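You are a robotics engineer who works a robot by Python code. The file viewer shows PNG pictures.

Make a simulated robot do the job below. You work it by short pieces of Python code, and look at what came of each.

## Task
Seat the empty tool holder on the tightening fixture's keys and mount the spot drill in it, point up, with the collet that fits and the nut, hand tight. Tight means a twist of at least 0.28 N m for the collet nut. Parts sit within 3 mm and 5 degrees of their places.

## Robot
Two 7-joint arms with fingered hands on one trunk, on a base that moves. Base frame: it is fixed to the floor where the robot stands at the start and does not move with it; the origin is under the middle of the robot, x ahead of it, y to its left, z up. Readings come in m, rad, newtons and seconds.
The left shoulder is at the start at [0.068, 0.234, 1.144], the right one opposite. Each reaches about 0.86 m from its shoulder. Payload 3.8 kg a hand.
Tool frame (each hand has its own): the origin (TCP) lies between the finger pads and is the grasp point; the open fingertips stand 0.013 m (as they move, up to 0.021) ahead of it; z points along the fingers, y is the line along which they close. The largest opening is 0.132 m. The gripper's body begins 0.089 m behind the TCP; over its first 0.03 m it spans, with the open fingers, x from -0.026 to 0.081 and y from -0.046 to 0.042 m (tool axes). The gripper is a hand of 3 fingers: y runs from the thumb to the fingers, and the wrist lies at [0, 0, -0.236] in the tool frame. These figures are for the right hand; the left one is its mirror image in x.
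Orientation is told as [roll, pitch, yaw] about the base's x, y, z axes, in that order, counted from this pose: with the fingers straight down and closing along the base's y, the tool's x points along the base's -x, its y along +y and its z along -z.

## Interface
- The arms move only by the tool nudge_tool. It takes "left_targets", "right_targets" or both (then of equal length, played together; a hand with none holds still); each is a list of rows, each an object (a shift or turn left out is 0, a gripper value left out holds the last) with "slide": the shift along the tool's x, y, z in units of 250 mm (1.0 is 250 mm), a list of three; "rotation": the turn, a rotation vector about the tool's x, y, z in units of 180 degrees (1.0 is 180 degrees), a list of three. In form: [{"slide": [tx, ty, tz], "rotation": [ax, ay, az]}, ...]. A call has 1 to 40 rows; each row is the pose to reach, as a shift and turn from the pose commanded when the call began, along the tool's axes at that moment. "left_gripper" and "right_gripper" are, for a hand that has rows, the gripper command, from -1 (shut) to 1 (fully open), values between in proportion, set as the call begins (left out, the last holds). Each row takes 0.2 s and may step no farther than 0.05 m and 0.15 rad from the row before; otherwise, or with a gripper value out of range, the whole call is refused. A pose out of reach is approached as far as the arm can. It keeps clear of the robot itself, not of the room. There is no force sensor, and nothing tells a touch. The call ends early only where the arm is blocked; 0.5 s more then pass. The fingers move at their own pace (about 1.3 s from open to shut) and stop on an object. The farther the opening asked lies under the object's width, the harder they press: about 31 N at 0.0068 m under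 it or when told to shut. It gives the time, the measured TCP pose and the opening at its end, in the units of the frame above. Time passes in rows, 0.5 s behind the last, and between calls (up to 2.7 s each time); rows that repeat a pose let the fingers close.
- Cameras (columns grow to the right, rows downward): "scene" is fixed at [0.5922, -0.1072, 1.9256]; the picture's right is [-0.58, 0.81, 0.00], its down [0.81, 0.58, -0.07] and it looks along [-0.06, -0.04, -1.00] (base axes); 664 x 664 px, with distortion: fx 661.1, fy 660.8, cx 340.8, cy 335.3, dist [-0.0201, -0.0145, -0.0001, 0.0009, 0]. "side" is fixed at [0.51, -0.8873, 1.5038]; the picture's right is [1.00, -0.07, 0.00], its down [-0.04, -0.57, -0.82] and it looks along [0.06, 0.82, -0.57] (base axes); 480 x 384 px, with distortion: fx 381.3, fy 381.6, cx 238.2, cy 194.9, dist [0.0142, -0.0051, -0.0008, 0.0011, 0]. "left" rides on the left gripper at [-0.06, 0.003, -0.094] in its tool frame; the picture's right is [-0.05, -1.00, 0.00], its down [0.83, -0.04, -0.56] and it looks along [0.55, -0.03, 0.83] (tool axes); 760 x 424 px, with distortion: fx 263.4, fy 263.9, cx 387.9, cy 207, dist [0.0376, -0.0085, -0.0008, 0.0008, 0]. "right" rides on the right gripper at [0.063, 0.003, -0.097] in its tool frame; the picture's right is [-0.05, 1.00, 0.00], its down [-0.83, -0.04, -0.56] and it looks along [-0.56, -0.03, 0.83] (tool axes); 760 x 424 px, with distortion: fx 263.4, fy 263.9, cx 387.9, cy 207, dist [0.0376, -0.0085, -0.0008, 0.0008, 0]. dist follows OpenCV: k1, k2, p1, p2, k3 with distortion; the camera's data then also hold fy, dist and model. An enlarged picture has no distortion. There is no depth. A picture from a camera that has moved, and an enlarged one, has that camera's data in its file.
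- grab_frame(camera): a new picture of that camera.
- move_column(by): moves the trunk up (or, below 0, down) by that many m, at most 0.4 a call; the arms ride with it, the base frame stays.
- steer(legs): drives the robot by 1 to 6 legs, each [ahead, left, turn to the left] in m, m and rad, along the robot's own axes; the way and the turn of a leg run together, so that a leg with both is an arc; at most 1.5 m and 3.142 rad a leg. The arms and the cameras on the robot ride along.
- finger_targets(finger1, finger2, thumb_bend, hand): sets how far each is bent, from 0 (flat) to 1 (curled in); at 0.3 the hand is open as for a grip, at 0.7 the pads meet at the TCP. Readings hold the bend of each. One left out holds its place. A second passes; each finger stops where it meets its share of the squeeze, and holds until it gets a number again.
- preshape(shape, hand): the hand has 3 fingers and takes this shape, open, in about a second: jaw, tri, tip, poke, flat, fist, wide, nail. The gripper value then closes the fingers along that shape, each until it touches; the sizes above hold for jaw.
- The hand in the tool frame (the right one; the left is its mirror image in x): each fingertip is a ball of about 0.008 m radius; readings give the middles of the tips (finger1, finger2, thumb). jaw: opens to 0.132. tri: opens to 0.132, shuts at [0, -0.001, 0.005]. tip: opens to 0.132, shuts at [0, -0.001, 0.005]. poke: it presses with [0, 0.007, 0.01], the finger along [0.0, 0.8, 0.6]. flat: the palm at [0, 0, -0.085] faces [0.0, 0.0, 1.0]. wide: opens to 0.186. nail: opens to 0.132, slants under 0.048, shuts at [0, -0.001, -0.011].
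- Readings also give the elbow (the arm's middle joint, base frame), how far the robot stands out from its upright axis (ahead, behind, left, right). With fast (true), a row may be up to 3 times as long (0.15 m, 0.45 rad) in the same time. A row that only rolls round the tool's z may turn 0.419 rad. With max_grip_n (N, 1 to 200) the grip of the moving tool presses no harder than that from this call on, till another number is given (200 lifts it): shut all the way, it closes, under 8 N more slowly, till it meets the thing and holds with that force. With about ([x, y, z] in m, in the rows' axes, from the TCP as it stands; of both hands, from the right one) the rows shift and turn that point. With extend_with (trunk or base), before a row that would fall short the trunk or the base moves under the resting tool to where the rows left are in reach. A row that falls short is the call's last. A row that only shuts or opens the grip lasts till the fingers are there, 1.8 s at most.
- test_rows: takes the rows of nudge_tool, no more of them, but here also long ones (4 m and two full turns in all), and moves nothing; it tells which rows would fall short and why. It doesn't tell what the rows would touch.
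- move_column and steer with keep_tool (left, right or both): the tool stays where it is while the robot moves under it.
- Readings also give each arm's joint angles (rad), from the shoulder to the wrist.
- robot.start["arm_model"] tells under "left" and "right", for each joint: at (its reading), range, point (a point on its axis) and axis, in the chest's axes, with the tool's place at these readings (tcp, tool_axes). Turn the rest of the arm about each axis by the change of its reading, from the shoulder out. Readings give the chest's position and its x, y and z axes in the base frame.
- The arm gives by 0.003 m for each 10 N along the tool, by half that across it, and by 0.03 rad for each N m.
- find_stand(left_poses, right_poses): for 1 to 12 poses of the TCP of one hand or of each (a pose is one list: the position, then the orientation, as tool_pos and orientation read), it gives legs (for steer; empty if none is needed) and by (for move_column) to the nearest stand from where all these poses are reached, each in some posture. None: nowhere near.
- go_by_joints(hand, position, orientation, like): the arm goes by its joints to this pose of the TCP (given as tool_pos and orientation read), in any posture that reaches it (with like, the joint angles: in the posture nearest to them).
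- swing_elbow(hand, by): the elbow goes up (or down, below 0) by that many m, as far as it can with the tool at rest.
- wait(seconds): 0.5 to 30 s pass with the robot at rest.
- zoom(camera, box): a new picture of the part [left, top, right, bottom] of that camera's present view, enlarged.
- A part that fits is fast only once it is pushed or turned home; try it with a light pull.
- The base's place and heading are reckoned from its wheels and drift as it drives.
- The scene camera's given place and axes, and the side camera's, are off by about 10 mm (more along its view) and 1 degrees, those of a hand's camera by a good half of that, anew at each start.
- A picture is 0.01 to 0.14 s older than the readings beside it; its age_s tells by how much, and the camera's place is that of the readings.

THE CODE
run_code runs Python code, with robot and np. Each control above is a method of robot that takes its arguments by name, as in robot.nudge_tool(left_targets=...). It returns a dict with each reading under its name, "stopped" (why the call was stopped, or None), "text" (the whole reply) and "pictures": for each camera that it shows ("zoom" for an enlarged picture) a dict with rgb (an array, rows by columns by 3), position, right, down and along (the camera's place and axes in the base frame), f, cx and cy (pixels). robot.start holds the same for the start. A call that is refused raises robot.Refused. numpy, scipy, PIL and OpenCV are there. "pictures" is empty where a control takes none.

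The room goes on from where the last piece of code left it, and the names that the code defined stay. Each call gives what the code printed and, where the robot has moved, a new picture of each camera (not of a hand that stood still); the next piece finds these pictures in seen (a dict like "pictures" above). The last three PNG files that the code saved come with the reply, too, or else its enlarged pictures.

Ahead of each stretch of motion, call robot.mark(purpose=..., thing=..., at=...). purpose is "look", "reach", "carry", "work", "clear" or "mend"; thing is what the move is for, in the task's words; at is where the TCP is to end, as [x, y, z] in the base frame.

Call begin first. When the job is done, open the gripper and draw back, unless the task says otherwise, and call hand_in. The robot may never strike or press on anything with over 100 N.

Request:
begin()

```text
The code runs in /workdir/runs/start0.
clock: 0.0
left_tool_pos: [0.4959, 0.1004, 1.1361]
left_orientation: [0.0, 0.001, -0.001]
left_finger_gap: 0.1318
left_shape: jaw
left_bend: [0.3, 0.3, 0.3]
left_fingertips: [[-0.0114, 0.0751, 0.0047], [0.0124, 0.0743, 0.0055], [0.0006, -0.0756, 0.0041]]
left_joint angles: [2.157, 0.901, -1.119, 1.45, -1.253, 1.927, -0.449]
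left_elbow: [0.3517, 0.336, 1.2599]
right_tool_pos: [0.345, -0.2728, 1.2077]
right_orientation: [0.0, 0.0, -0.002]
right_finger_gap: 0.1318
right_shape: jaw
right_bend: [0.3, 0.3, 0.3]
right_fingertips: [[0.0125, 0.0739, 0.0055], [-0.0124, 0.0735, 0.0051], [0.0001, -0.0747, 0.0037]]
right_joint angles: [0.229, 2.403, 0.695, 1.761, -0.665, 1.765, 2.281]
right_elbow: [0.1129, -0.4447, 1.3643]
trunk travel left (down, up): [-0.425, 0.057]
robot x, y, heading: [-0.0001, 0.0028, -0.0]
stands out: [0.584, 0.28, 0.409, 0.526]
chest position: [0.0228, 0.0001, 1.1279]
chest axes: [[0.9395, 0.0, -0.3425], [0.0, 1.0, 0.0], [0.3425, 0.0, 0.9395]]
at 0 s; pictures: scene, right, left, side
```

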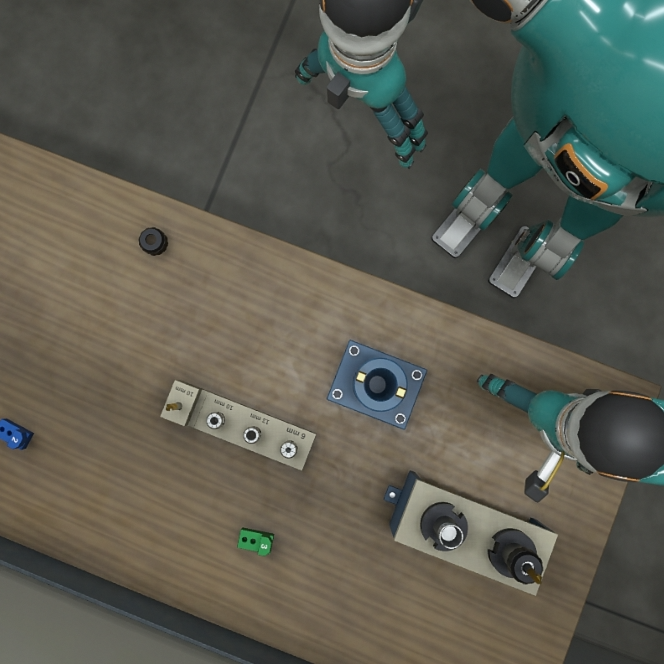

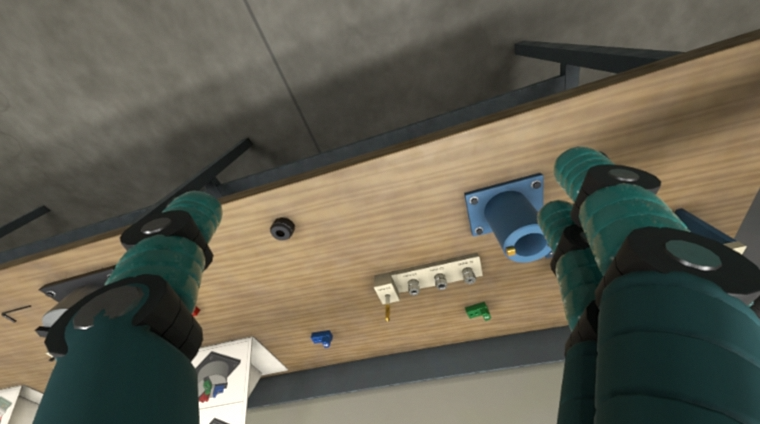

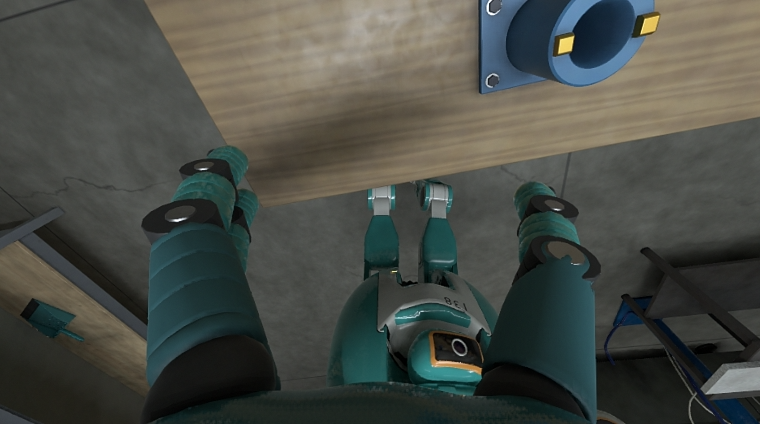

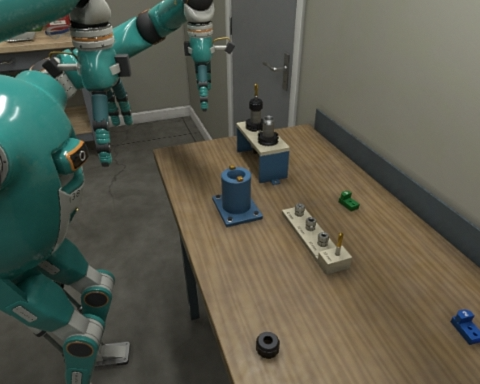

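```python
import json
from PIL import Image
print({k:(v if k!='pictures' else list(v.keys())) for k,v in robot.start.items() if k!='text'})
for k,p in robot.start['pictures'].items():
    print(k,{kk:(vv if kk!='rgb' else vv.shape) for kk,vv in p.items()})
Z={}
def zoom(cam,box,name=None):
    r=robot.zoom(camera=cam,box=box)
    p=r['pictures']['zoom']
    if name:
        Z[name]=p
        Image.fromarray(p['rgb']).save(name+'.png')
    return p
p=zoom('scene',[150,360,330,490],'s_tray')
print({kk:(vv if kk!='rgb' else vv.shape) for kk,vv in p.items()})
p=zoom('scene',[320,325,440,445],'s_fix')
p=zoom('scene',[380,455,570,605],'s_rack')
```

```text
{'stopped': None, 'clock': 0.0, 'left_tool_pos': [0.4959, 0.1004, 1.1361], 'left_orientation': [0.0, 0.001, -0.001], 'left_finger_gap': 0.1318, 'left_shape': 'jaw', 'left_bend': [0.3, 0.3, 0.3], 'left_fingertips': [[-0.0114, 0.0751, 0.0047], [0.0124, 0.0743, 0.0055], [0.0006, -0.0756, 0.0041]], 'left_joint angles': [2.157, 0.901, -1.119, 1.45, -1.253, 1.927, -0.449], 'left_elbow': [0.3517, 0.336, 1.2599], 'right_tool_pos': [0.345, -0.2728, 1.2077], 'right_orientation': [0.0, 0.0, -0.002], 'right_finger_gap': 0.1318, 'right_shape': 'jaw', 'right_bend': [0.3, 0.3, 0.3], 'right_fingertips': [[0.0125, 0.0739, 0.0055], [-0.0124, 0.0735, 0.0051], [0.0001, -0.0747, 0.0037]], 'right_joint angles': [0.229, 2.403, 0.695, 1.761, -0.665, 1.765, 2.281], 'right_elbow': [0.1129, -0.4447, 1.3643], 'trunk travel left (down, up)': [-0.425, 0.057], 'robot x, y, heading': [-0.0001, 0.0028, -0.0], 'stands out': [0.584, 0.28, 0.409, 0.526], 'chest position': [0.0228, 0.0001, 1.1279], 'chest axes': [[0.9395, 0.0, -0.3425], [0.0, 1.0, 0.0], [0.3425, 0.0, 0.9395]], 'pictures': ['scene', 'right', 'left', 'side'], 'arm_model': {'left': {'at': [2.15793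, 0.90094, -1.11876, 1.45072, -1.25332, 1.92684, -0.44803], 'range': [[-1.15192, 2.96706], [-0.40143, 2.56563], [-2.56563, 2.56563], [0.03491, 2.51327], [-2.86234, 2.86234], [-2.00713, 2.00713], [-3.00197, 3.00197]], 'point': [[0.02, 0.1739, 0.0], [0.037, 0.2335, 0.0303], [0.1034, 0.2727, 0.0887], [0.2637, 0.3375, 0.2366], [0.3083, 0.2722, 0.2974], [0.3614, 0.1013, 0.3919], [0.3802, 0.1013, 0.3402]], 'axis': [[0.0, -0.9553, -0.2955], [-0.554, -0.246, 0.7953], [-0.6867, -0.4051, -0.6036], [0.7039, -0.1632, -0.6912], [-0.2625, 0.8445, -0.4668], [0.8467, 0.4336, 0.3083], [-0.3423, 0.0002, 0.9396]], 'slides': [False, False, False, False, False, False, False], 'tcp': [0.4423, 0.1012, 0.1698], 'tool_axes': [[-0.9396, -0.0005, -0.3423], [-0.0003, 1.0, -0.0004], [0.3423, -0.0002, -0.9396]]}, 'right': {'at': [0.22881, 2.40297, 0.69499, 1.76069, -0.66462, 1.76418, 2.28132], 'range': [[-1.15192, 2.96706], [-0.40143, 2.56563], [-2.56563, 2.56563], [0.03491, 2.51327], [-2.86234, 2.86234], [-2.00713, 2.00713], [-3.00197, 3.00197]], 'point': [[0.02, -0.1739, 0.0], [0.0246, -0.2428, 0.0005], [0.0135, -0.3083, 0.0708], [0.0059, -0.4457, 0.2521], [0.0664, -0.4015, 0.318], [0.1946, -0.2722, 0.4063], [0.2134, -0.2722, 0.3546]], 'axis': [[0.0, -0.9553, 0.2955], [-0.9739, -0.067, -0.2167], [-0.1151, -0.6771, 0.7268], [-0.7739, 0.5199, 0.3618], [0.6333, 0.6392, 0.4362], [-0.6119, 0.7587, -0.2234], [0.3433, 0.0002, -0.9392]], 'slides': [False, False, False, False, False, False, False], 'tcp': [0.2757, -0.2721, 0.1843], 'tool_axes': [[-0.9392, 0.0011, -0.3433], [0.001, 1.0, 0.0006], [0.3433, 0.0002, -0.9392]]}}}
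scene {'position': array([ 0.5922, -0.1072,  1.9256]), 'right': array([-0.5835,  0.8121,  0.    ]), 'down': array([ 0.8101,  0.5822, -0.069 ]), 'along': array([-0.056 , -0.0403, -0.9976]), 'f': 661.1, 'cx': 340.8, 'cy': 335.3, 'fy': 660.8, 'dist': array([-0.0201, -0.0145, -0.0001,  0.0009,  0.    ]), 'model': 'radial', 'age_s': 0.039, 'rgb': (664, 664, 3)}
right {'position': array([ 0.2828, -0.2693,  1.3045]), 'right': array([ 0.0542,  0.9985, -0.0017]), 'down': array([ 0.8298, -0.0441,  0.5562]), 'along': array([ 0.5554, -0.0316, -0.831 ]), 'f': 263.4, 'cx': 387.9, 'cy': 207.0, 'fy': 263.9, 'dist': array([ 0.0376, -0.0085, -0.0008,  0.0008,  0.    ]), 'model': 'radial', 'age_s': 0.042, 'rgb': (424, 760, 3)}
left {'position': array([0.5571, 0.1052, 1.2304]), 'right': array([ 5.380e-02, -9.985e-01, -5.000e-04]), 'down': array([-0.8303, -0.0449,  0.5555]), 'along': array([-0.5547, -0.0295, -0.8315]), 'f': 263.4, 'cx': 387.9, 'cy': 207.0, 'fy': 263.9, 'dist': array([ 0.0376, -0.0085, -0.0008,  0.0008,  0.    ]), 'model': 'radial', 'age_s': 0.047, 'rgb': (424, 760, 3)}
side {'position': array([ 0.51  , -0.8873,  1.5038]), 'right': array([ 0.9973, -0.0729,  0.    ]), 'down': array([-0.0419, -0.5735, -0.8181]), 'along': array([ 0.0596,  0.8159, -0.575 ]), 'f': 381.3, 'cx': 238.2, 'cy': 194.9, 'fy': 381.6, 'dist': array([ 0.0142, -0.0051, -0.0008,  0.0011,  0.    ]), 'model': 'radial', 'age_s': 0.024, 'rgb': (384, 480, 3)}
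{'position': array([ 0.5922, -0.1072,  1.9256]), 'right': array([-0.5835,  0.8121,  0.    ]), 'down': array([ 0.8101,  0.5822, -0.069 ]), 'along': array([-0.056 , -0.0403, -0.9976]), 'f': 2429.3, 'cx': 703.7, 'cy': 1.1, 'age_s': 0.039, 'rgb': (664, 664, 3)}
at 0 s; pictures: s_tray.png, s_fix.png, s_rack.png
```

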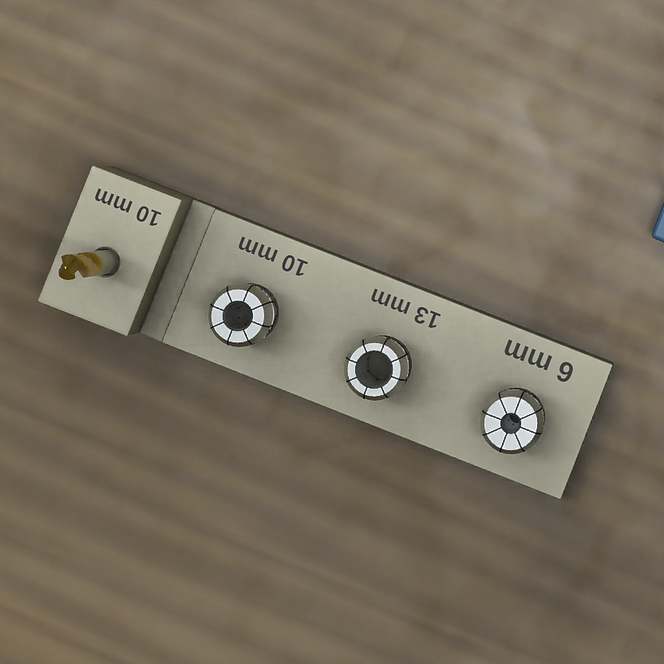

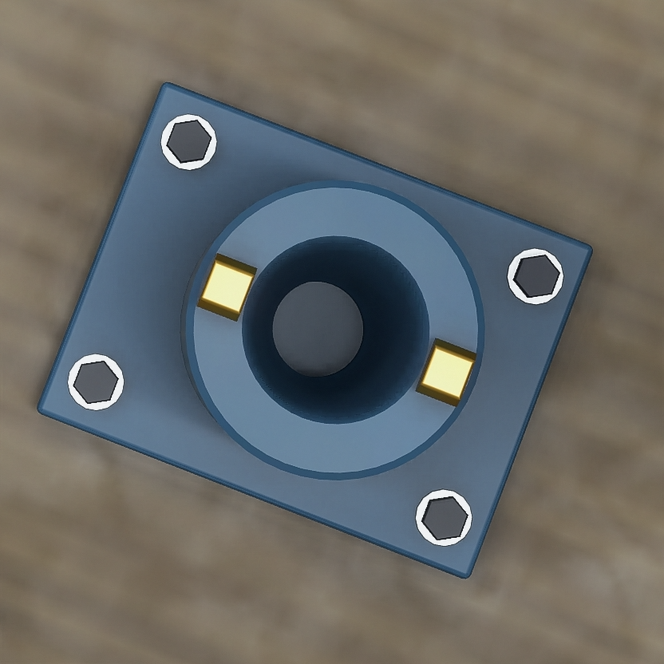

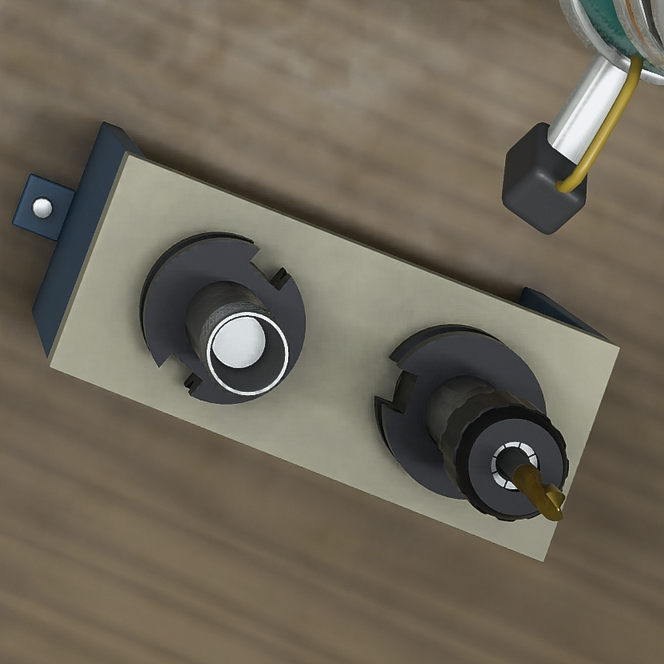

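```python
p=zoom('side',[220,75,320,195],'d_rack')
p=zoom('side',[200,155,280,230],'d_fix')
p=zoom('side',[275,195,360,280],'d_tray')
```

```text
at 0 s; pictures: d_rack.png, d_fix.png, d_tray.png
```

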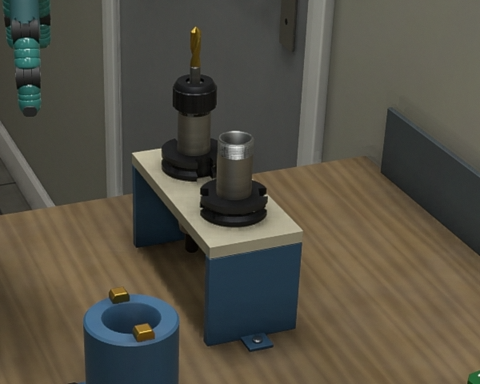

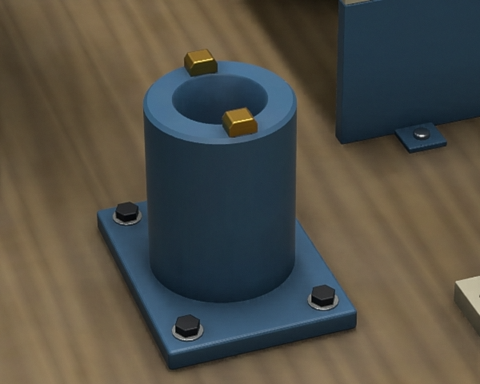

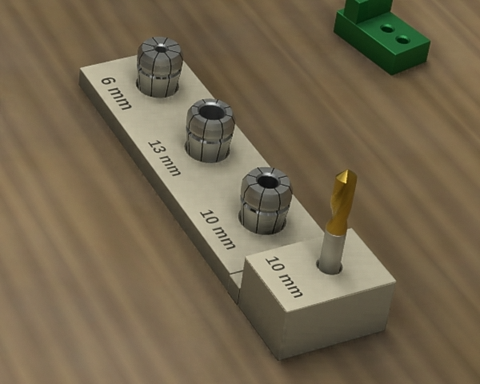

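```python
p=zoom('side',[235,315,300,375],'d_nut')
p=zoom('scene',[100,185,210,295],'s_nut')
p=zoom('right',[240,190,330,270],'r_nut')
```

```text
at 0 s; pictures: d_nut.png, s_nut.png, r_nut.png
```

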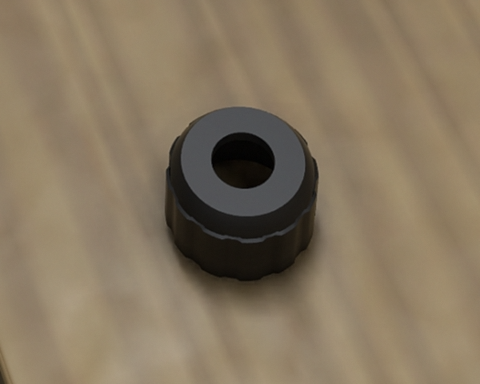

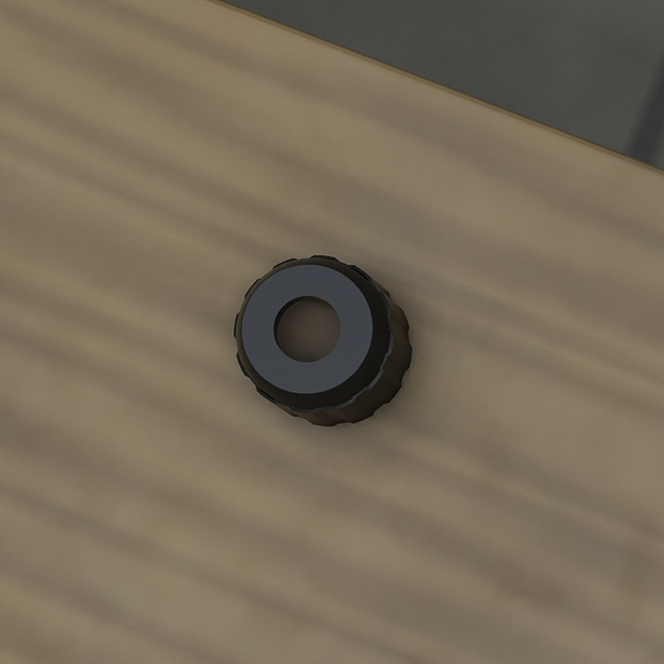

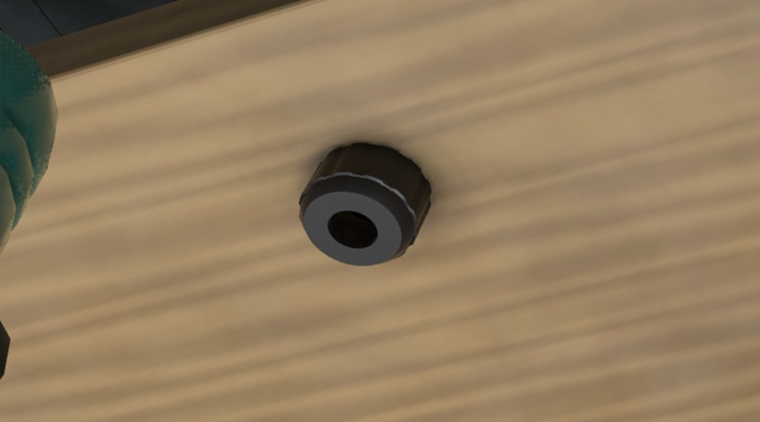

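```python
p=zoom('left',[465,0,675,115],'l_fix')
p=zoom('right',[440,160,590,275],'r_fix')
p=zoom('right',[360,245,500,330],'r_tray')
```

```text
at 0 s; pictures: l_fix.png, r_fix.png, r_tray.png
```

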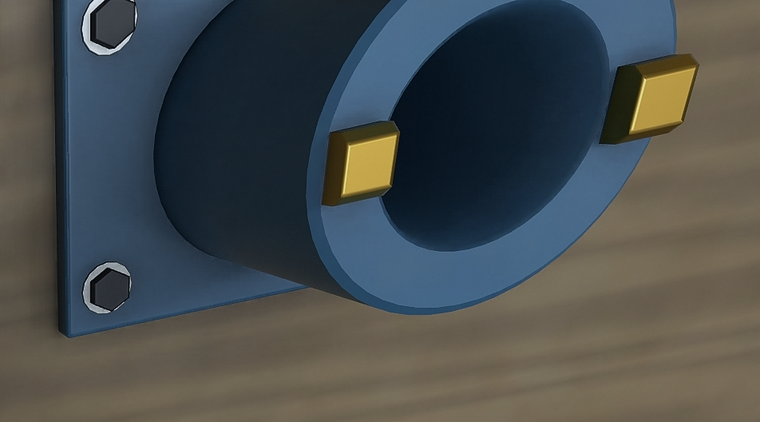

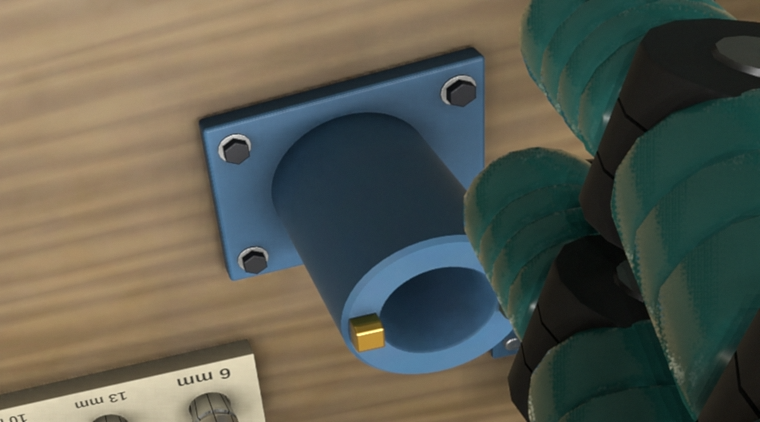

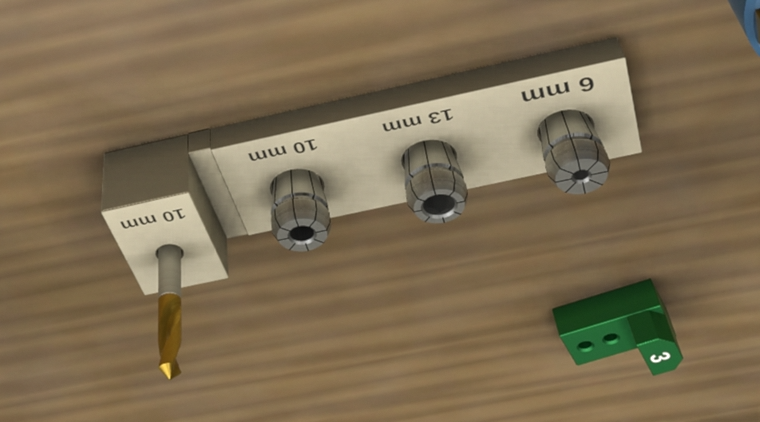

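```python
p=zoom('scene',[400,485,490,575],'s_hold')
p=zoom('side',[235,105,305,161],'d_hold')
p=zoom('side',[220,78,295,138],'d_hold2')
```

```text
at 0 s; pictures: s_hold.png, d_hold.png, d_hold2.png
```

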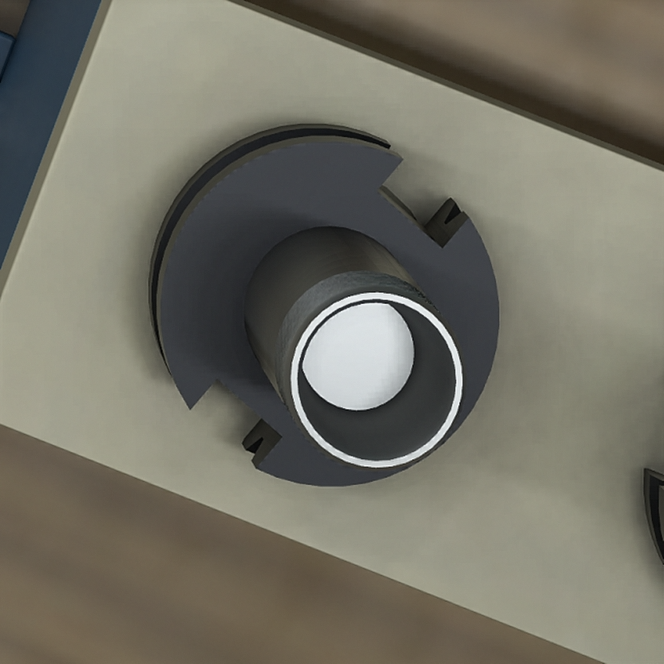

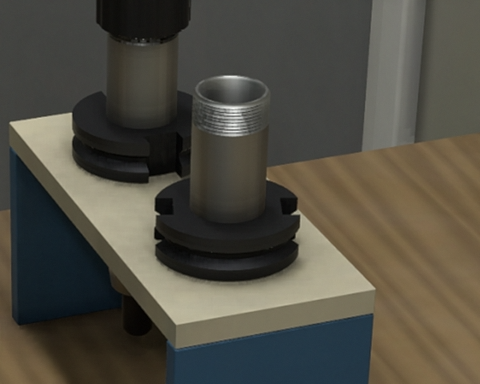

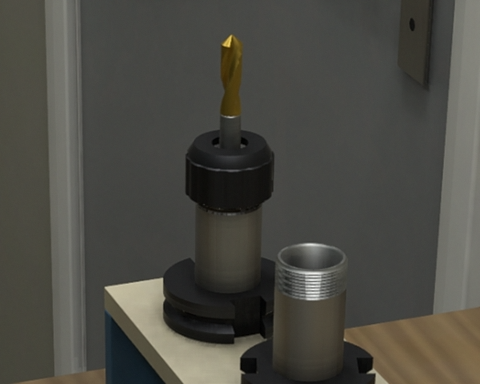

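```python
from scipy.optimize import least_squares
from scipy.spatial.transform import Rotation as Rot
import cv2
np.set_printoptions(precision=4,suppress=True,linewidth=160)
obs=[]
def add(pic,d):
    for k,v in d.items(): obs.append((pic,k,np.array(v,float)))
add('s_fix',dict(B1=(188,141),B2=(536,276),B3=(443,518),B4=(96,382),K1=(226,287),K2=(447,373)))
add('d_fix',dict(B1=(188,323),B4=(323,293),B2=(126,209),K1=(240,116),K2=(200,57)))
add('l_fix',dict(B2=(112,290),B3=(114,22),K2=(369,166),K1=(665,101)))
add('r_fix',dict(B1=(236,152),B2=(462,94),B4=(255,263),K1=(369,338)))
add('s_nut',dict(N=(307.5,328.5)));add('d_nut',dict(N=(243,160)));add('r_nut',dict(N=(352,229)))
add('s_tray',dict(C10=(237.5,315.5),C13=(374,369),C6=(510.5,423),D=(66,266),T1=(613,364),T2=(561,498),P1=(93,166),P2=(39,300),P3=(182,201),P4=(129,335)))
add('d_tray',dict(C10=(267,181),C13=(211,111),C6=(161,47),D=(347,170),T1=(80,68),P1=(287,313),P2=(395,281),P3=(244,258),P4=(351,230)))
add('r_tray',dict(C10=(302,234),C13=(438,204),C6=(582,175),D=(169,379),T1=(626,58),T2=(641,152),P1=(102,211),P2=(145,294),P3=(189,192),P4=(228,277)))
add('s_rack',dict(R1=(128,153),R2=(51,366),R3=(619,348),RB=(42,208),D2=(556,503)))
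add('d_hold',dict(R1=(176,324),R2=(374,289),R3=(10,122),H=(231,92)))
add('d_rack',dict(RB=(257,339)))
add('d_hold2',dict(D2=(232,35)))
add('s_hold',dict(H=(377,380)))
camof={'s':'scene','d':'side','l':'left','r':'right'}
def camR(p): return np.array([p['right'],p['down'],p['along']],float).T
def ortho(M):
    u,s,vt=np.linalg.svd(M); return u@vt
def ray0(p,uv):
    d=np.array([(uv[0]-p['cx'])/p['f'],(uv[1]-p['cy'])/p['f'],1]); d=ortho(camR(p))@d; return np.array(p['position']),d/np.linalg.norm(d)
def tri(rays):
    A=np.zeros((3,3));b=np.zeros(3)
    for o,d in rays:
        M=np.eye(3)-np.outer(d,d);A+=M;b+=M@o
    return np.linalg.solve(A,b)
names=sorted({o[1] for o in obs})
P0={n:tri([ray0(Z[p],uv) for p,k,uv in obs if k==n]) for n in names}
cams=['scene','side','left','right']
def proj(p,X,c=None):
    R=ortho(camR(p));o=np.array(p['position'])
    if c is not None:
        o=o+R@c[:3]; R=R@Rot.from_rotvec(c[3:6]).as_matrix()
    q=(np.asarray(X)-o)@R
    return np.stack([p['cx']+p['f']*q[...,0]/q[...,2],p['cy']+p['f']*q[...,1]/q[...,2]],-1)
def res(x):
    C={c:x[6*i:6*i+6] for i,c in enumerate(cams)}
    P={n:x[24+3*i:27+3*i] for i,n in enumerate(names)}
    r=[]
    for p,k,uv in obs: r+=list((proj(Z[p],P[k],C[camof[p[0]]])-uv)/1.0)
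    for c in cams:
        s=1 if c in('scene','side') else 0.55
        r+=list(C[c][:3]/(np.array([.006,.006,.01])*s))+list(C[c][3:]/(0.011*s))
    for grp in (['B1','B2','B3','B4'],['K1','K2'],['C10','C13','C6'],['P1','P2','P3','P4'],['R1','R2','R3'],['T1','T2']):
        zs=np.array([P[g][2] for g in grp]); r+=list((zs-zs.mean())/0.0002)
    return np.array(r)
x0=np.concatenate([np.zeros(24)]+[P0[n] for n in names])
s=least_squares(res,x0,x_scale=0.01)
C={c:s.x[6*i:6*i+6] for i,c in enumerate(cams)}
P={n:s.x[24+3*i:27+3*i] for i,n in enumerate(names)}
cov=np.linalg.inv(s.jac.T@s.jac);sd=np.sqrt(np.diag(cov))
for c in cams: print(c,C[c])
for i,n in enumerate(names): print(n,P0[n],P[n],sd[24+3*i:27+3*i])
print(np.round(s.fun[:2*len(obs)],1))
```

```text
scene [-0.0039  0.0013  0.0014  0.0037 -0.0043 -0.0053]
side [ 0.0007  0.0017 -0.0001  0.0004  0.0002  0.0068]
left [ 0.0003  0.003  -0.0155  0.0015  0.0027  0.0023]
right [ 0.0012 -0.0047  0.0103  0.0062  0.0047  0.0005]
B1 [ 0.5454 -0.1235  0.8971] [ 0.5443 -0.1265  0.8946] [0.0028 0.0025 0.004 ]
B2 [ 0.5172 -0.0199  0.8955] [ 0.5176 -0.0252  0.8946] [0.0028 0.0026 0.004 ]
B3 [0.5828 0.0006 0.897 ] [ 0.5876 -0.0068  0.8946] [0.003  0.0027 0.004 ]
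B4 [ 0.6152 -0.1054  0.8987] [ 0.6143 -0.1077  0.8946] [0.003  0.0026 0.004 ]
C10 [ 0.7552 -0.2342  0.9247] [ 0.7562 -0.235   0.9166] [0.0034 0.0028 0.0039]
C13 [ 0.7402 -0.1756  0.9238] [ 0.7406 -0.1767  0.9166] [0.0033 0.0027 0.0039]
C6 [ 0.7253 -0.1166  0.9236] [ 0.7254 -0.1178  0.9166] [0.0033 0.0027 0.0039]
D [ 0.7696 -0.293   0.9822] [ 0.7713 -0.2937  0.9736] [0.0034 0.0029 0.0037]
D2 [0.6453 0.2228 1.1226] [0.6465 0.2144 1.1238] [0.0032 0.0035 0.0034]
H [0.6722 0.1271 1.0528] [0.6734 0.1192 1.0543] [0.0032 0.0031 0.0035]
K1 [ 0.5728 -0.0895  0.9955] [ 0.5735 -0.0954  0.9954] [0.0027 0.0024 0.0035]
K2 [ 0.555  -0.0296  0.992 ] [ 0.5583 -0.0374  0.9953] [0.0027 0.0025 0.0035]
N [ 0.59   -0.4861  0.9106] [ 0.5909 -0.4873  0.9031] [0.003  0.0036 0.0039]
P1 [ 0.7422 -0.3208  0.919 ] [ 0.7433 -0.3216  0.9109] [0.0034 0.003  0.0039]
P2 [ 0.7987 -0.3055  0.9207] [ 0.8007 -0.3061  0.9111] [0.0036 0.003  0.0039]
P3 [ 0.732  -0.2822  0.9186] [ 0.7328 -0.283   0.911 ] [0.0033 0.0029 0.0039]
P4 [ 0.7892 -0.2672  0.9195] [ 0.7905 -0.2678  0.911 ] [0.0036 0.0029 0.0039]
R1 [0.6426 0.061  0.9799] [0.6436 0.0531 0.982 ] [0.0031 0.0029 0.0038]
R2 [0.73   0.0848 0.9802] [0.7306 0.0771 0.9819] [0.0034 0.003  0.0038]
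R3 [0.5892 0.2681 0.9781] [0.5903 0.2576 0.9819] [0.0033 0.0038 0.0038]
RB [0.6903 0.0614 0.8806] [0.6908 0.0531 0.8836] [0.0034 0.003  0.0044]
T1 [ 0.6845 -0.0961  0.896 ] [ 0.6838 -0.0979  0.8906] [0.0032 0.0026 0.0041]
T2 [ 0.74   -0.0815  0.9037] [ 0.7416 -0.0829  0.8906] [0.0035 0.0027 0.0041]
[-0.1  0.3 -0.2  0.1  0.8 -0.4 -0.1  0.1  0.2 -0.4 -0.2 -0.  -0.6  0.3 -0.3  0.1  0.8 -0.1  0.1  0.3  1.  -0.6 -0.5  0.7  0.5 -0.5 -0.1  0.4  0.  -0.4  0.
  0.2 -0.6  0.1  0.1  0.   0.3 -0.4 -0.3  0.3 -0.3 -0.1 -0.  -0.1  0.6 -0.2  0.2 -0.7  0.7  0.2 -0.1 -0.1 -0.2  0.6 -0.6 -0.1  0.1  0.2  0.3  0.4  0.  -0.6
 -1.   0.1  0.6  0.3  0.1  0.9 -0.4  1.2  0.1 -0.2 -0.7 -0.7 -0.2 -0.6  0.2  1.   0.8 -0.9 -0.4 -0.8 -0.1  0.2  0.7  1.1 -0.2  0.8  0.1 -0.2 -0.6 -0.4  0.6
 -0.2 -0.6  0.2  0.2 -0.3 -0.1 -0.3  0.3 -0.7  0.   0.5 -0.1 -0.1 -0.2 -0.   0.1 -0.1 -0.5  0.6 -0.4  0.7 -0.  -0.3 -0.1 -0.5  0.9 -0.   0.2 -0.  -1.1 -0.
  0.3 -0.3]
at 0 s; pictures: none, as the robot has not moved
```

```python
def ray(p,uv,c=None):
    R=ortho(camR(p));o=np.array(p['position'])
    if c is not None:
        o=o+R@c[:3]; R=R@Rot.from_rotvec(c[3:6]).as_matrix()
    d=R@np.array([(uv[0]-p['cx'])/p['f'],(uv[1]-p['cy'])/p['f'],1]); return o,d/np.linalg.norm(d)
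def cc(n): return C[camof[n[0]]]
def onz(n,uv,z):
    o,d=ray(Z[n],uv,cc(n)); return o+d*(z-o[2])/d[2]
def onaxis(n,uv,xy):
    o,d=ray(Z[n],uv,cc(n)); t=((np.array(xy[:2])-o[:2])@d[:2])/(d[:2]@d[:2]); X=o+d*t
    return X[2], np.linalg.norm(X[:2]-xy[:2])
def dist(n,a,b,z): return np.linalg.norm(onz(n,a,z)-onz(n,b,z))
print('nose dia',dist('s_hold',(291,380),(463,380),1.054),'bore',dist('s_hold',(299,380),(455,380),1.054))
print('flange',dist('s_hold',(157,312),(500,312),1.0), 'slot w',dist('s_hold',(380,187),(442,248),1.0))
a=onz('s_hold',(411,217),1.0);b=onz('s_hold',(249,407),1.0);print('slot dir',np.degrees(np.arctan2(*(b-a)[1::-1])),np.linalg.norm(b-a),(a+b)/2)
print('key dir',np.degrees(np.arctan2(*(P['K2']-P['K1'])[1::-1])),(P['K1']+P['K2'])/2)
print('key w',dist('s_fix',(218,254),(197,306),0.988),'fix bore',dist('s_fix',(243,330),(429,330),0.987),'outer',dist('s_fix',(187,330),(485,330),0.987),onz('s_fix',(336,330),0.987))
F=(P['K1']+P['K2'])/2
print('fix top z',onaxis('d_fix',(220,98),F))
print('nut dia',dist('s_nut',(234,333),(393,333),0.897),'top',dist('s_nut',(242,328),(373,328),0.903),'hole',dist('s_nut',(274,328),(341,328),0.903))
print('nut bottom', onaxis('d_nut',(241,220),P['N']))
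print('collet dia',dist('s_tray',(208,315),(273,315),0.91),'top',dist('s_tray',(211,315),(264,315),0.9166),'bore',dist('s_tray',(223,315),(252,315),0.9166))
print('drill hole',onz('s_tray',(106,261),0.911),onz('d_tray',(329,265),0.911),onz('r_tray',(170,253),0.911))
print('drill gold start',onaxis('d_tray',(336,229),P['D']))
print('holder flange top',onaxis('d_hold',(228,207),P['H']),'bottom',onaxis('d_hold',(227,243),P['H']),'thread start',onaxis('d_hold',(230,118),P['H']))
print('loaded nut top',onaxis('d_hold2',(230,142),P['D2']),'bottom',onaxis('d_hold2',(229,191),P['D2']),'gold',onaxis('d_hold2',(231,113),P['D2']))
print('stud bottom',onaxis('d_hold',(137,326),P['D2']))
print('stop disc centre',onaxis('s_hold',(358,354),P['H']))
for uv in [(153,150),(236,383),(315,126)]:
    Z['d0']=robot.start['pictures']['side'];print('table',onz('d0',uv,0.878))
Z['s0']=robot.start['pictures']['scene']
for uv in [(0,134),(330,255),(660,385),(565,660),(440,238),(500,292),(535,235),(560,200)]: print(uv,onz('s0',uv,0.878),onz('s0',uv,0.03))
d=np.radians
print(robot.find_stand(left_poses=[[0.673,0.119,1.03,0,0,d(-6)],[0.673,0.119,1.16,0,0,d(-6)],[0.566,-0.066,1.16,0,0,d(-75)],[0.566,-0.066,1.03,0,0,d(-75)]],
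  right_poses=[[0.756,-0.235,0.905,0,0,0],[0.771,-0.294,0.95,0,0,0],[0.771,-0.294,1.05,0,0,0],[0.591,-0.487,0.89,0,0,0],[0.566,-0.066,1.17,0,0,0],[0.566,-0.066,1.06,0,0,0]])['text'])
```

```text
nose dia 0.030327865668048785 bore 0.02750666883910728
flange 0.06430234224804231 slot w 0.016088516461400658
slot dir -5.28593721654073 0.04661620673698708 [0.6733 0.1191 1.    ]
key dir 104.65656681761045 [ 0.5659 -0.0664  0.9953]
key w 0.014325854457140632 fix bore 0.047544520092343896 outer 0.07617347959843011 [ 0.5658 -0.0661  0.987 ]
fix top z (np.float64(0.9881572195495159), np.float64(0.00011265276899297709))
nut dia 0.041993957489440854 top 0.03440030399134229 hole 0.017594048550217282
nut bottom (np.float64(0.8748813797419068), np.float64(0.0006358519043974412))
collet dia 0.026991671260806992 top 0.021865562145647433 bore 0.011964175498638978
drill hole [ 0.7715 -0.2935  0.911 ] [ 0.7724 -0.2919  0.911 ] [ 0.7728 -0.2933  0.911 ]
drill gold start (np.float64(0.9364779913253387), np.float64(0.00022443427024643124))
holder flange top (np.float64(1.0015565970489244), np.float64(0.0004853577411001711)) bottom (np.float64(0.9844577241729251), np.float64(0.0007324670240268774)) thread start (np.float64(1.0425750766477524), np.float64(0.00030461620616248044))
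loaded nut top (np.float64(1.072501840738923), np.float64(0.0006665120399734013)) bottom (np.float64(1.048087717794402), np.float64(0.0007059128336476066)) gold (np.float64(1.0866792966704877), np.float64(0.0008351090600950925))
stud bottom (np.float64(0.8930852861982026), np.float64(0.0012334617897440284))
stop disc centre (np.float64(1.0337763009453473), np.float64(0.00017165748694246503))
table [0.3048 0.2905 0.878 ]
table [ 0.5298 -0.5475  0.878 ]
table [0.9037 0.4309 0.878 ]
(0, 134) [ 0.5965 -0.7991  0.878 ] [ 0.5973 -1.358   0.03  ]
(330, 255) [ 0.4421 -0.2477  0.878 ] [ 0.3178 -0.3595  0.03  ]
(660, 385) [0.3041 0.295  0.878 ] [0.068 0.623 0.03 ]
(565, 660) [0.7374 0.4125 0.878 ] [0.8524 0.8358 0.03  ]
(440, 238) [ 0.3162 -0.1212  0.878 ] [ 0.0899 -0.1305  0.03  ]
(500, 292) [0.3312 0.0066 0.878 ] [0.117  0.1009 0.03  ]
(535, 235) [ 0.2229 -0.0009  0.878 ] [-0.0791  0.0873  0.03  ]
(560, 200) [ 0.1524 -0.001   0.878 ] [-0.2067  0.0872  0.03  ]
legs: [[0.3, -0.15, 0.0]]
by: 0.0
at 0 s; pictures: scene, side
```

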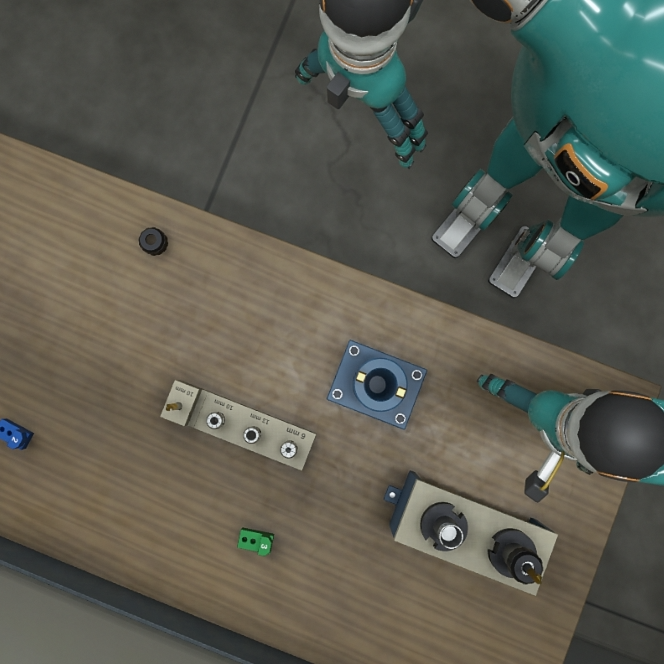

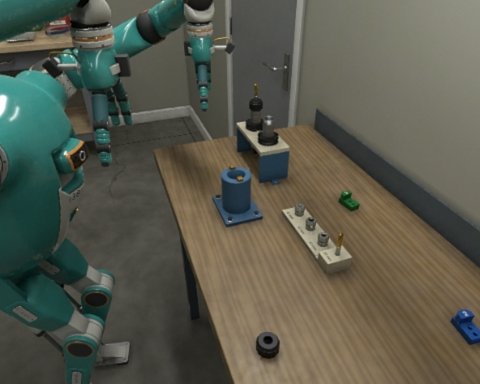

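```python
p=zoom('side',[40,50,190,170],'d_rhand')
p=zoom('side',[130,0,280,120],'d_lhand')
p=zoom('scene',[280,20,440,180],'s_rhand')
```

```text
at 0 s; pictures: d_rhand.png, d_lhand.png, s_rhand.png
```

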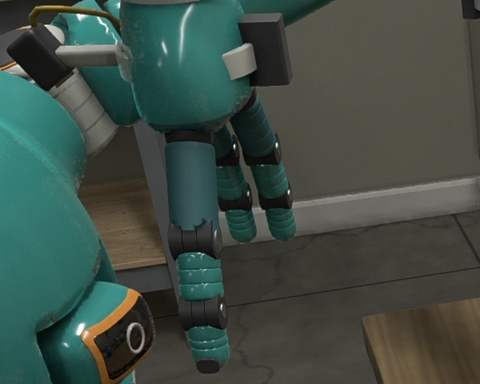

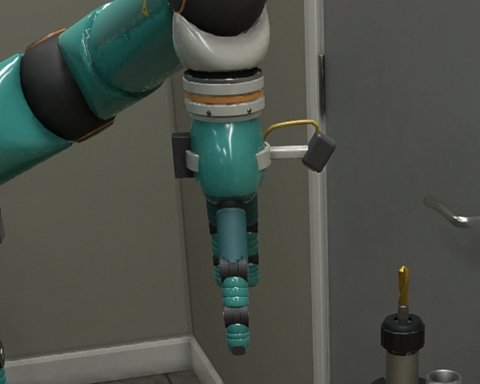

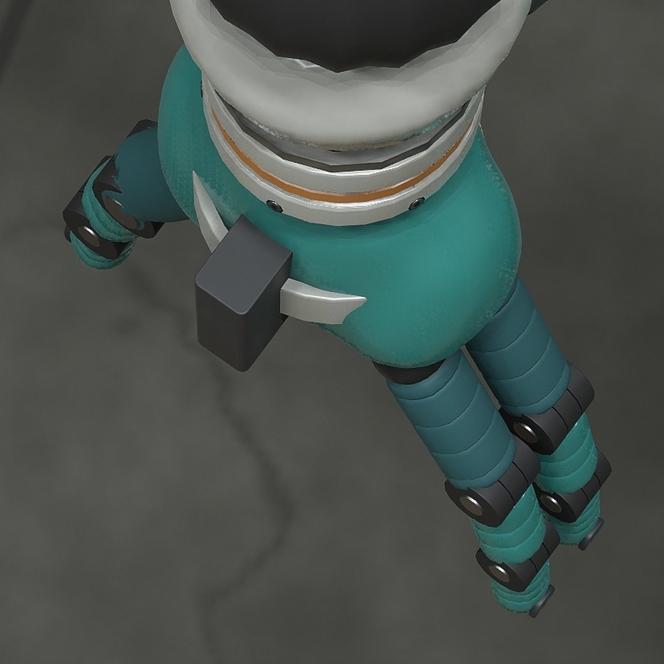

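```python
AM=robot.start['arm_model']
R0=np.diag([-1.,1.,-1.])
def Rrpy(o): return Rot.from_euler('xyz',o).as_matrix()@R0
def Ryaw(deg): return Rrpy([0,0,np.radians(deg)])
def rpy(R): return Rot.from_matrix(R@R0.T).as_euler('xyz')
def fk(hand,q,full=False):
    m=AM[hand];R=np.eye(3);t=np.zeros(3);pts=[]
    for i in range(7):
        a=np.array(m['axis'][i]);a=a/np.linalg.norm(a);p=np.array(m['point'][i])
        pts.append(R@p+t)
        Ri=Rot.from_rotvec(a*(q[i]-m['at'][i])).as_matrix()
        t=R@(p-Ri@p)+t;R=R@Ri
    pos=R@np.array(m['tcp'])+t;Rt=R@ortho(np.array(m['tool_axes']).T)
    return (pos,Rt,pts) if full else (pos,Rt)
chp=np.array(robot.start['chest position']);chR=np.array(robot.start['chest axes']).T
print(chR@fk('right',robot.start['right_joint angles'])[0]+chp)
def ik(hand,pos,R,q0,stand=(0,0,0),dz=0):
    Rb=Rot.from_euler('z',stand[2]).as_matrix();cp=Rb@chp+np.array([stand[0],stand[1],dz]);cR=Rb@chR
    pc=cR.T@(np.array(pos)-cp);Rc=cR.T@R
    rg=np.array(AM[hand]['range'])
    def f(q):
        p,Rt=fk(hand,q)
        mg=np.minimum(q-rg[:,0],rg[:,1]-q)
        return np.concatenate([(p-pc)*100,Rot.from_matrix(Rt@Rc.T).as_rotvec()*30,0.02*(q-q0),np.maximum(0,0.35-mg)*0.5])
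    s=least_squares(f,np.clip(q0,rg[:,0]+1e-3,rg[:,1]-1e-3),bounds=(rg[:,0],rg[:,1]))
    return s.x,np.linalg.norm(s.fun[:6]), cR@fk(hand,s.x,True)[2][3]+cp
LP=[([0.673,0.119,1.14],-5),([0.673,0.119,1.03],-5),([0.673,0.119,1.145],-5),([0.566,-0.066,1.15],-75),([0.566,-0.066,1.035],-75)]
RP=[([0.756,-0.235,0.99],0),([0.756,-0.235,0.91],0),([0.566,-0.066,1.13],0),([0.566,-0.066,1.06],0),([0.771,-0.294,1.02],0),([0.771,-0.294,0.95],0),([0.566,-0.066,1.17],0),([0.591,-0.487,0.9],0)]
for stand in [(0.15,-0.05,0),(0.18,-0.08,0),(0.19,-0.08,0.2)]:
    print(stand)
    for hand,PP in(('left',LP),('right',RP)):
        q=np.array(robot.start[hand+'_joint angles'])
        for pos,yw in PP:
            q,e,el=ik(hand,pos,Ryaw(yw),q,stand);print(hand,pos,yw,np.round(q,2),round(e,3),np.round(el,2))
for uv in [(86,155),(82,190),(70,230),(112,290),(128,352)]:
    o,dd=ray(Z['d0'],uv,C['side']);print(uv,o+dd*(0-o[1])/dd[1])
```

```text
[ 0.3448 -0.2722  1.2066]
(0.15, -0.05, 0)
left [0.673, 0.119, 1.14] -5 [ 2.5   1.05 -1.77  1.39 -0.97  1.66 -0.87] 0.0 [0.45 0.31 1.33]
left [0.673, 0.119, 1.03] -5 [ 2.36  1.08 -1.82  1.59 -1.07  1.42 -0.78] 0.0 [0.46 0.33 1.3 ]
left [0.673, 0.119, 1.145] -5 [ 2.53  1.04 -1.81  1.37 -0.95  1.66 -0.88] 0.0 [0.45 0.31 1.34]
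left [0.566, -0.066, 1.15] -75 [ 2.54  0.74 -1.5   1.52 -0.92  1.64 -1.56] 0.0 [0.47 0.21 1.35]
left [0.566, -0.066, 1.035] -75 [ 2.39  0.74 -1.58  1.74 -1.06  1.41 -1.46] 0.0 [0.5  0.22 1.31]
right [0.756, -0.235, 0.99] 0 [-1.07  2.57  1.57  1.48 -1.28  1.35  2.3 ] 8.595 [ 0.43 -0.48  1.23]
right [0.756, -0.235, 0.91] 0 [-1.15  2.57  1.49  1.54 -1.33  1.18  2.32] 9.204 [ 0.43 -0.48  1.21]
right [0.566, -0.066, 1.13] 0 [-0.6   2.57  1.57  1.88 -0.93  1.42  2.79] 10.277 [ 0.39 -0.45  1.32]
right [0.566, -0.066, 1.06] 0 [-0.74  2.57  1.57  1.98 -1.05  1.31  2.84] 9.973 [ 0.4  -0.46  1.29]
right [0.771, -0.294, 1.02] 0 [-1.04  2.57  1.57  1.32 -1.26  1.44  2.15] 7.179 [ 0.43 -0.47  1.24]
right [0.771, -0.294, 0.95] 0 [-1.15  2.57  1.55  1.37 -1.31  1.31  2.17] 7.245 [ 0.43 -0.48  1.21]
right [0.566, -0.066, 1.17] 0 [-0.53  2.57  1.57  1.82 -0.87  1.48  2.77] 10.757 [ 0.38 -0.45  1.33]
right [0.591, -0.487, 0.9] 0 [-0.8   2.16  0.88  1.69 -1.21  1.17  1.94] 0.0 [ 0.32 -0.56  1.24]
(0.18, -0.08, 0)
left [0.673, 0.119, 1.14] -5 [ 2.53  1.18 -1.77  1.55 -0.98  1.66 -0.84] 0.0 [0.45 0.32 1.33]
left [0.673, 0.119, 1.03] -5 [ 2.38  1.21 -1.84  1.75 -1.09  1.42 -0.76] 0.0 [0.47 0.33 1.3 ]
left [0.673, 0.119, 1.145] -5 [ 2.57  1.18 -1.81  1.53 -0.96  1.66 -0.85] 0.0 [0.45 0.32 1.34]
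left [0.566, -0.066, 1.15] -75 [ 2.56  0.86 -1.49  1.7  -0.89  1.62 -1.5 ] 0.0 [0.49 0.22 1.35]
left [0.566, -0.066, 1.035] -75 [ 2.41  0.85 -1.58  1.91 -1.06  1.38 -1.4 ] 0.0 [0.51 0.23 1.31]
right [0.756, -0.235, 0.99] 0 [-1.05  2.57  1.57  1.58 -1.27  1.34  2.4 ] 8.243 [ 0.46 -0.5   1.23]
right [0.756, -0.235, 0.91] 0 [-1.15  2.57  1.51  1.64 -1.35  1.18  2.42] 8.904 [ 0.46 -0.51  1.21]
right [0.566, -0.066, 1.13] 0 [-0.56  2.57  1.57  1.96 -0.89  1.36  2.87] 11.559 [ 0.41 -0.48  1.32]
right [0.566, -0.066, 1.06] 0 [-0.7   2.57  1.57  2.06 -1.02  1.26  2.92] 11.39 [ 0.43 -0.49  1.3 ]
right [0.771, -0.294, 1.02] 0 [-1.02  2.57  1.57  1.42 -1.25  1.45  2.25] 6.342 [ 0.45 -0.5   1.24]
right [0.771, -0.294, 0.95] 0 [-1.15  2.57  1.57  1.48 -1.32  1.33  2.27] 6.467 [ 0.46 -0.51  1.21]
right [0.566, -0.066, 1.17] 0 [-0.49  2.57  1.57  1.9  -0.83  1.42  2.84] 11.957 [ 0.4  -0.48  1.34]
right [0.591, -0.487, 0.9] 0 [-0.8   2.09  0.94  1.87 -1.29  1.2   2.09] 0.0 [ 0.33 -0.6   1.24]
(0.19, -0.08, 0.2)
left [0.673, 0.119, 1.14] -5 [ 2.49  0.91 -1.68  1.36 -0.97  1.66 -0.93] 0.0 [0.44 0.3  1.33]
left [0.673, 0.119, 1.03] -5 [ 2.34  0.94 -1.74  1.57 -1.07  1.43 -0.84] 0.0 [0.45 0.32 1.29]
left [0.673, 0.119, 1.145] -5 [ 2.51  0.91 -1.71  1.35 -0.95  1.66 -0.94] 0.0 [0.43 0.29 1.34]
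left [0.566, -0.066, 1.15] -75 [ 2.54  0.64 -1.4   1.55 -0.92  1.64 -1.6 ] 0.0 [0.46 0.21 1.35]
left [0.566, -0.066, 1.035] -75 [ 2.39  0.62 -1.5   1.76 -1.08  1.42 -1.49] 0.0 [0.49 0.22 1.3 ]
right [0.756, -0.235, 0.99] 0 [-0.91  2.57  1.32  1.45 -1.14  1.43  2.41] 0.008 [ 0.54 -0.44  1.26]
right [0.756, -0.235, 0.91] 0 [-1.15  2.57  1.45  1.51 -1.3   1.32  2.47] 0.359 [ 0.55 -0.45  1.21]
right [0.566, -0.066, 1.13] 0 [-0.52  2.57  1.53  1.91 -0.86  1.5   3.  ] 5.695 [ 0.49 -0.43  1.33]
right [0.566, -0.066, 1.06] 0 [-0.61  2.57  1.46  2.01 -0.95  1.35  3.  ] 5.582 [ 0.51 -0.43  1.31]
right [0.771, -0.294, 1.02] 0 [-0.85  2.48  1.26  1.36 -1.11  1.5   2.25] 0.003 [ 0.52 -0.46  1.26]
right [0.771, -0.294, 0.95] 0 [-0.88  2.51  1.11  1.43 -1.08  1.29  2.25] 0.003 [ 0.53 -0.46  1.25]
right [0.566, -0.066, 1.17] 0 [-0.48  2.57  1.57  1.84 -0.82  1.58  3.  ] 6.168 [ 0.49 -0.43  1.34]
right [0.591, -0.487, 0.9] 0 [-0.8   1.66  1.    2.07 -1.45  1.38  2.15] 0.0 [ 0.33 -0.62  1.19]
(86, 155) [0.1843 0.     1.0254]
(82, 190) [0.149  0.     0.9186]
(70, 230) [0.0822 0.     0.7809]
(112, 290) [0.1517 0.     0.5146]
(128, 352) [0.1443 0.     0.1601]
at 0 s; pictures: none, as the robot has not moved
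```

```python
rng=np.random.default_rng(0)
def margin(hand,q):
    rg=np.array(AM[hand]['range']);return np.minimum(q-rg[:,0],rg[:,1]-q).min()
def multi(hand,pos,R,stand,n=25):
    rg=np.array(AM[hand]['range']);out=[]
    for i in range(n):
        q0=rng.uniform(rg[:,0],rg[:,1]);q,e,el=ik(hand,pos,R,q0,stand)
        if e<0.05:
            out.append((margin(hand,q),q,el))
    out.sort(key=lambda a:-a[0]);return out
st=(0.17,-0.06,0.0)
for pos in ([0.756,-0.235,0.91],[0.566,-0.066,1.17],[0.345+0.17,-0.2728-0.06,1.2077]):
    print(pos)
    for m,q,el in multi('right',pos,Ryaw(0),st)[:10]: print(round(m,2),np.round(q,2),np.round(el,2))
def row(p0,Rc,p,R):
    return {'slide':list(map(float,Rc.T@(np.array(p)-p0)/0.25)),'rotation':list(map(float,Rot.from_matrix(Rc.T@R).as_rotvec()/np.pi))}
p0=np.array(robot.start['right_tool_pos']);Rc=Ryaw(0)
sh=np.array([0.17,-0.06,0])
for yw in (0,45,-45):
    rows=[row(p0,Rc,np.array(p)-sh,Ryaw(yw)) for p,_ in RP]
    print(yw,robot.test_rows(right_targets=rows)['text'])
```

```text
[0.756, -0.235, 0.91]
0.35 [ 2.31  0.83 -2.22  1.34 -0.88  1.08  2.2 ] [ 0.52 -0.38  1.27]
0.35 [ 1.68  0.88 -1.09  1.35  1.5  -1.66 -0.75] [ 0.53 -0.43  1.12]
0.35 [ 2.31  0.83 -2.22  1.34 -0.88  1.07  2.2 ] [ 0.52 -0.38  1.27]
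0.34 [ 1.68  0.88 -1.09  1.35 -1.64  1.66  2.39] [ 0.53 -0.43  1.12]
0.34 [ 1.68  0.88 -1.09  1.35  1.5  -1.66 -0.75] [ 0.53 -0.43  1.12]
0.34 [ 1.68  0.88 -1.09  1.35  1.5  -1.66 -0.75] [ 0.53 -0.43  1.12]
0.18 [ 2.34 -0.22  2.28  1.34 -1.82 -1.36 -2.14] [ 0.49 -0.1   1.2 ]
0.18 [ 2.34 -0.22  2.28  1.34 -1.82 -1.37 -2.14] [ 0.49 -0.1   1.2 ]
0.18 [ 2.33 -0.22  2.27  1.34  1.33  1.37  1.  ] [ 0.49 -0.1   1.2 ]
[0.566, -0.066, 1.17]
0.35 [ 2.62  0.82 -1.55  1.6   2.3  -1.63 -0.26] [ 0.47 -0.35  1.37]
0.34 [ 2.58  0.82 -1.49  1.6   2.27 -1.66 -0.24] [ 0.48 -0.35  1.36]
0.2 [ 2.73  0.82 -1.71  1.6  -0.75  1.56  2.8 ] [ 0.45 -0.34  1.39]
0.2 [ 2.72  0.82 -1.71  1.6  -0.75  1.56  2.81] [ 0.45 -0.34  1.39]
[0.515, -0.3328, 1.2077]
0.2 [ 0.15  2.36  0.81  1.75  2.44 -1.8  -0.82] [ 0.29 -0.51  1.35]
0.2 [ 0.15  2.37  0.81  1.75  2.44 -1.8  -0.82] [ 0.29 -0.51  1.35]
0.2 [ 0.15  2.37  0.81  1.75 -0.7   1.8   2.32] [ 0.29 -0.51  1.35]
0.12 [ 2.81 -0.22  1.72  1.91  0.83  1.89  0.35] [ 0.4  -0.08  1.33]
0.12 [ 2.81 -0.22  1.72  1.91  0.83  1.89  0.34] [ 0.4  -0.08  1.33]
0.12 [ 2.81 -0.22  1.72  1.91  0.83  1.89  0.34] [ 0.4  -0.08  1.33]
0.1 [ 2.87 -0.21  1.79  1.91 -2.33 -1.85 -2.76] [ 0.39 -0.08  1.34]
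0.06 [ 2.7   1.58 -1.58  1.91 -0.85  1.95  2.56] [ 0.35 -0.55  1.32]
0.06 [ 2.7   1.58 -1.58  1.91 -0.85  1.95  2.56] [ 0.35 -0.55  1.32]
0.06 [ 2.7   1.58 -1.58  1.91 -0.85  1.95  2.56] [ 0.35 -0.55  1.32]
0 right hand would fall short: row 1, 2, 3, 4, 5, 6, 7, 8 (row 1: joint 2 at its end (1 is at the shoulder); short by 0.146 m and 0.0 rad; another posture of the arm reaches the last pose; with extend_with the robot looks for a place from which the rows are in reach)
right fingertips at the last pose, as now bent (base frame): [[0.409, -0.352, 0.894], [0.433, -0.352, 0.894], [0.421, -0.501, 0.895]]
45 right hand would fall short: row 1, 2, 3, 4, 5, 6, 7, 8 (row 1: joint 2 at its end (1 is at the shoulder); short by 0.147 m and 0.349 rad; another posture of the arm reaches the last pose; with extend_with the robot looks for a place from which the rows are in reach)
right fingertips at the last pose, as now bent (base frame): [[0.361, -0.382, 0.894], [0.378, -0.365, 0.894], [0.474, -0.479, 0.895]]
-45 right hand would fall short: row 1, 2, 3, 4, 5, 6, 7, 8 (row 1: joint 2 at its end (1 is at the shoulder); short by 0.147 m and 0.332 rad; another posture of the arm reaches the last pose; with extend_with the robot looks for a place from which the rows are in reach)
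right fingertips at the last pose, as now bent (base frame): [[0.465, -0.366, 0.894], [0.482, -0.383, 0.894], [0.368, -0.479, 0.895]]
at 0 s; pictures: scene, side
```

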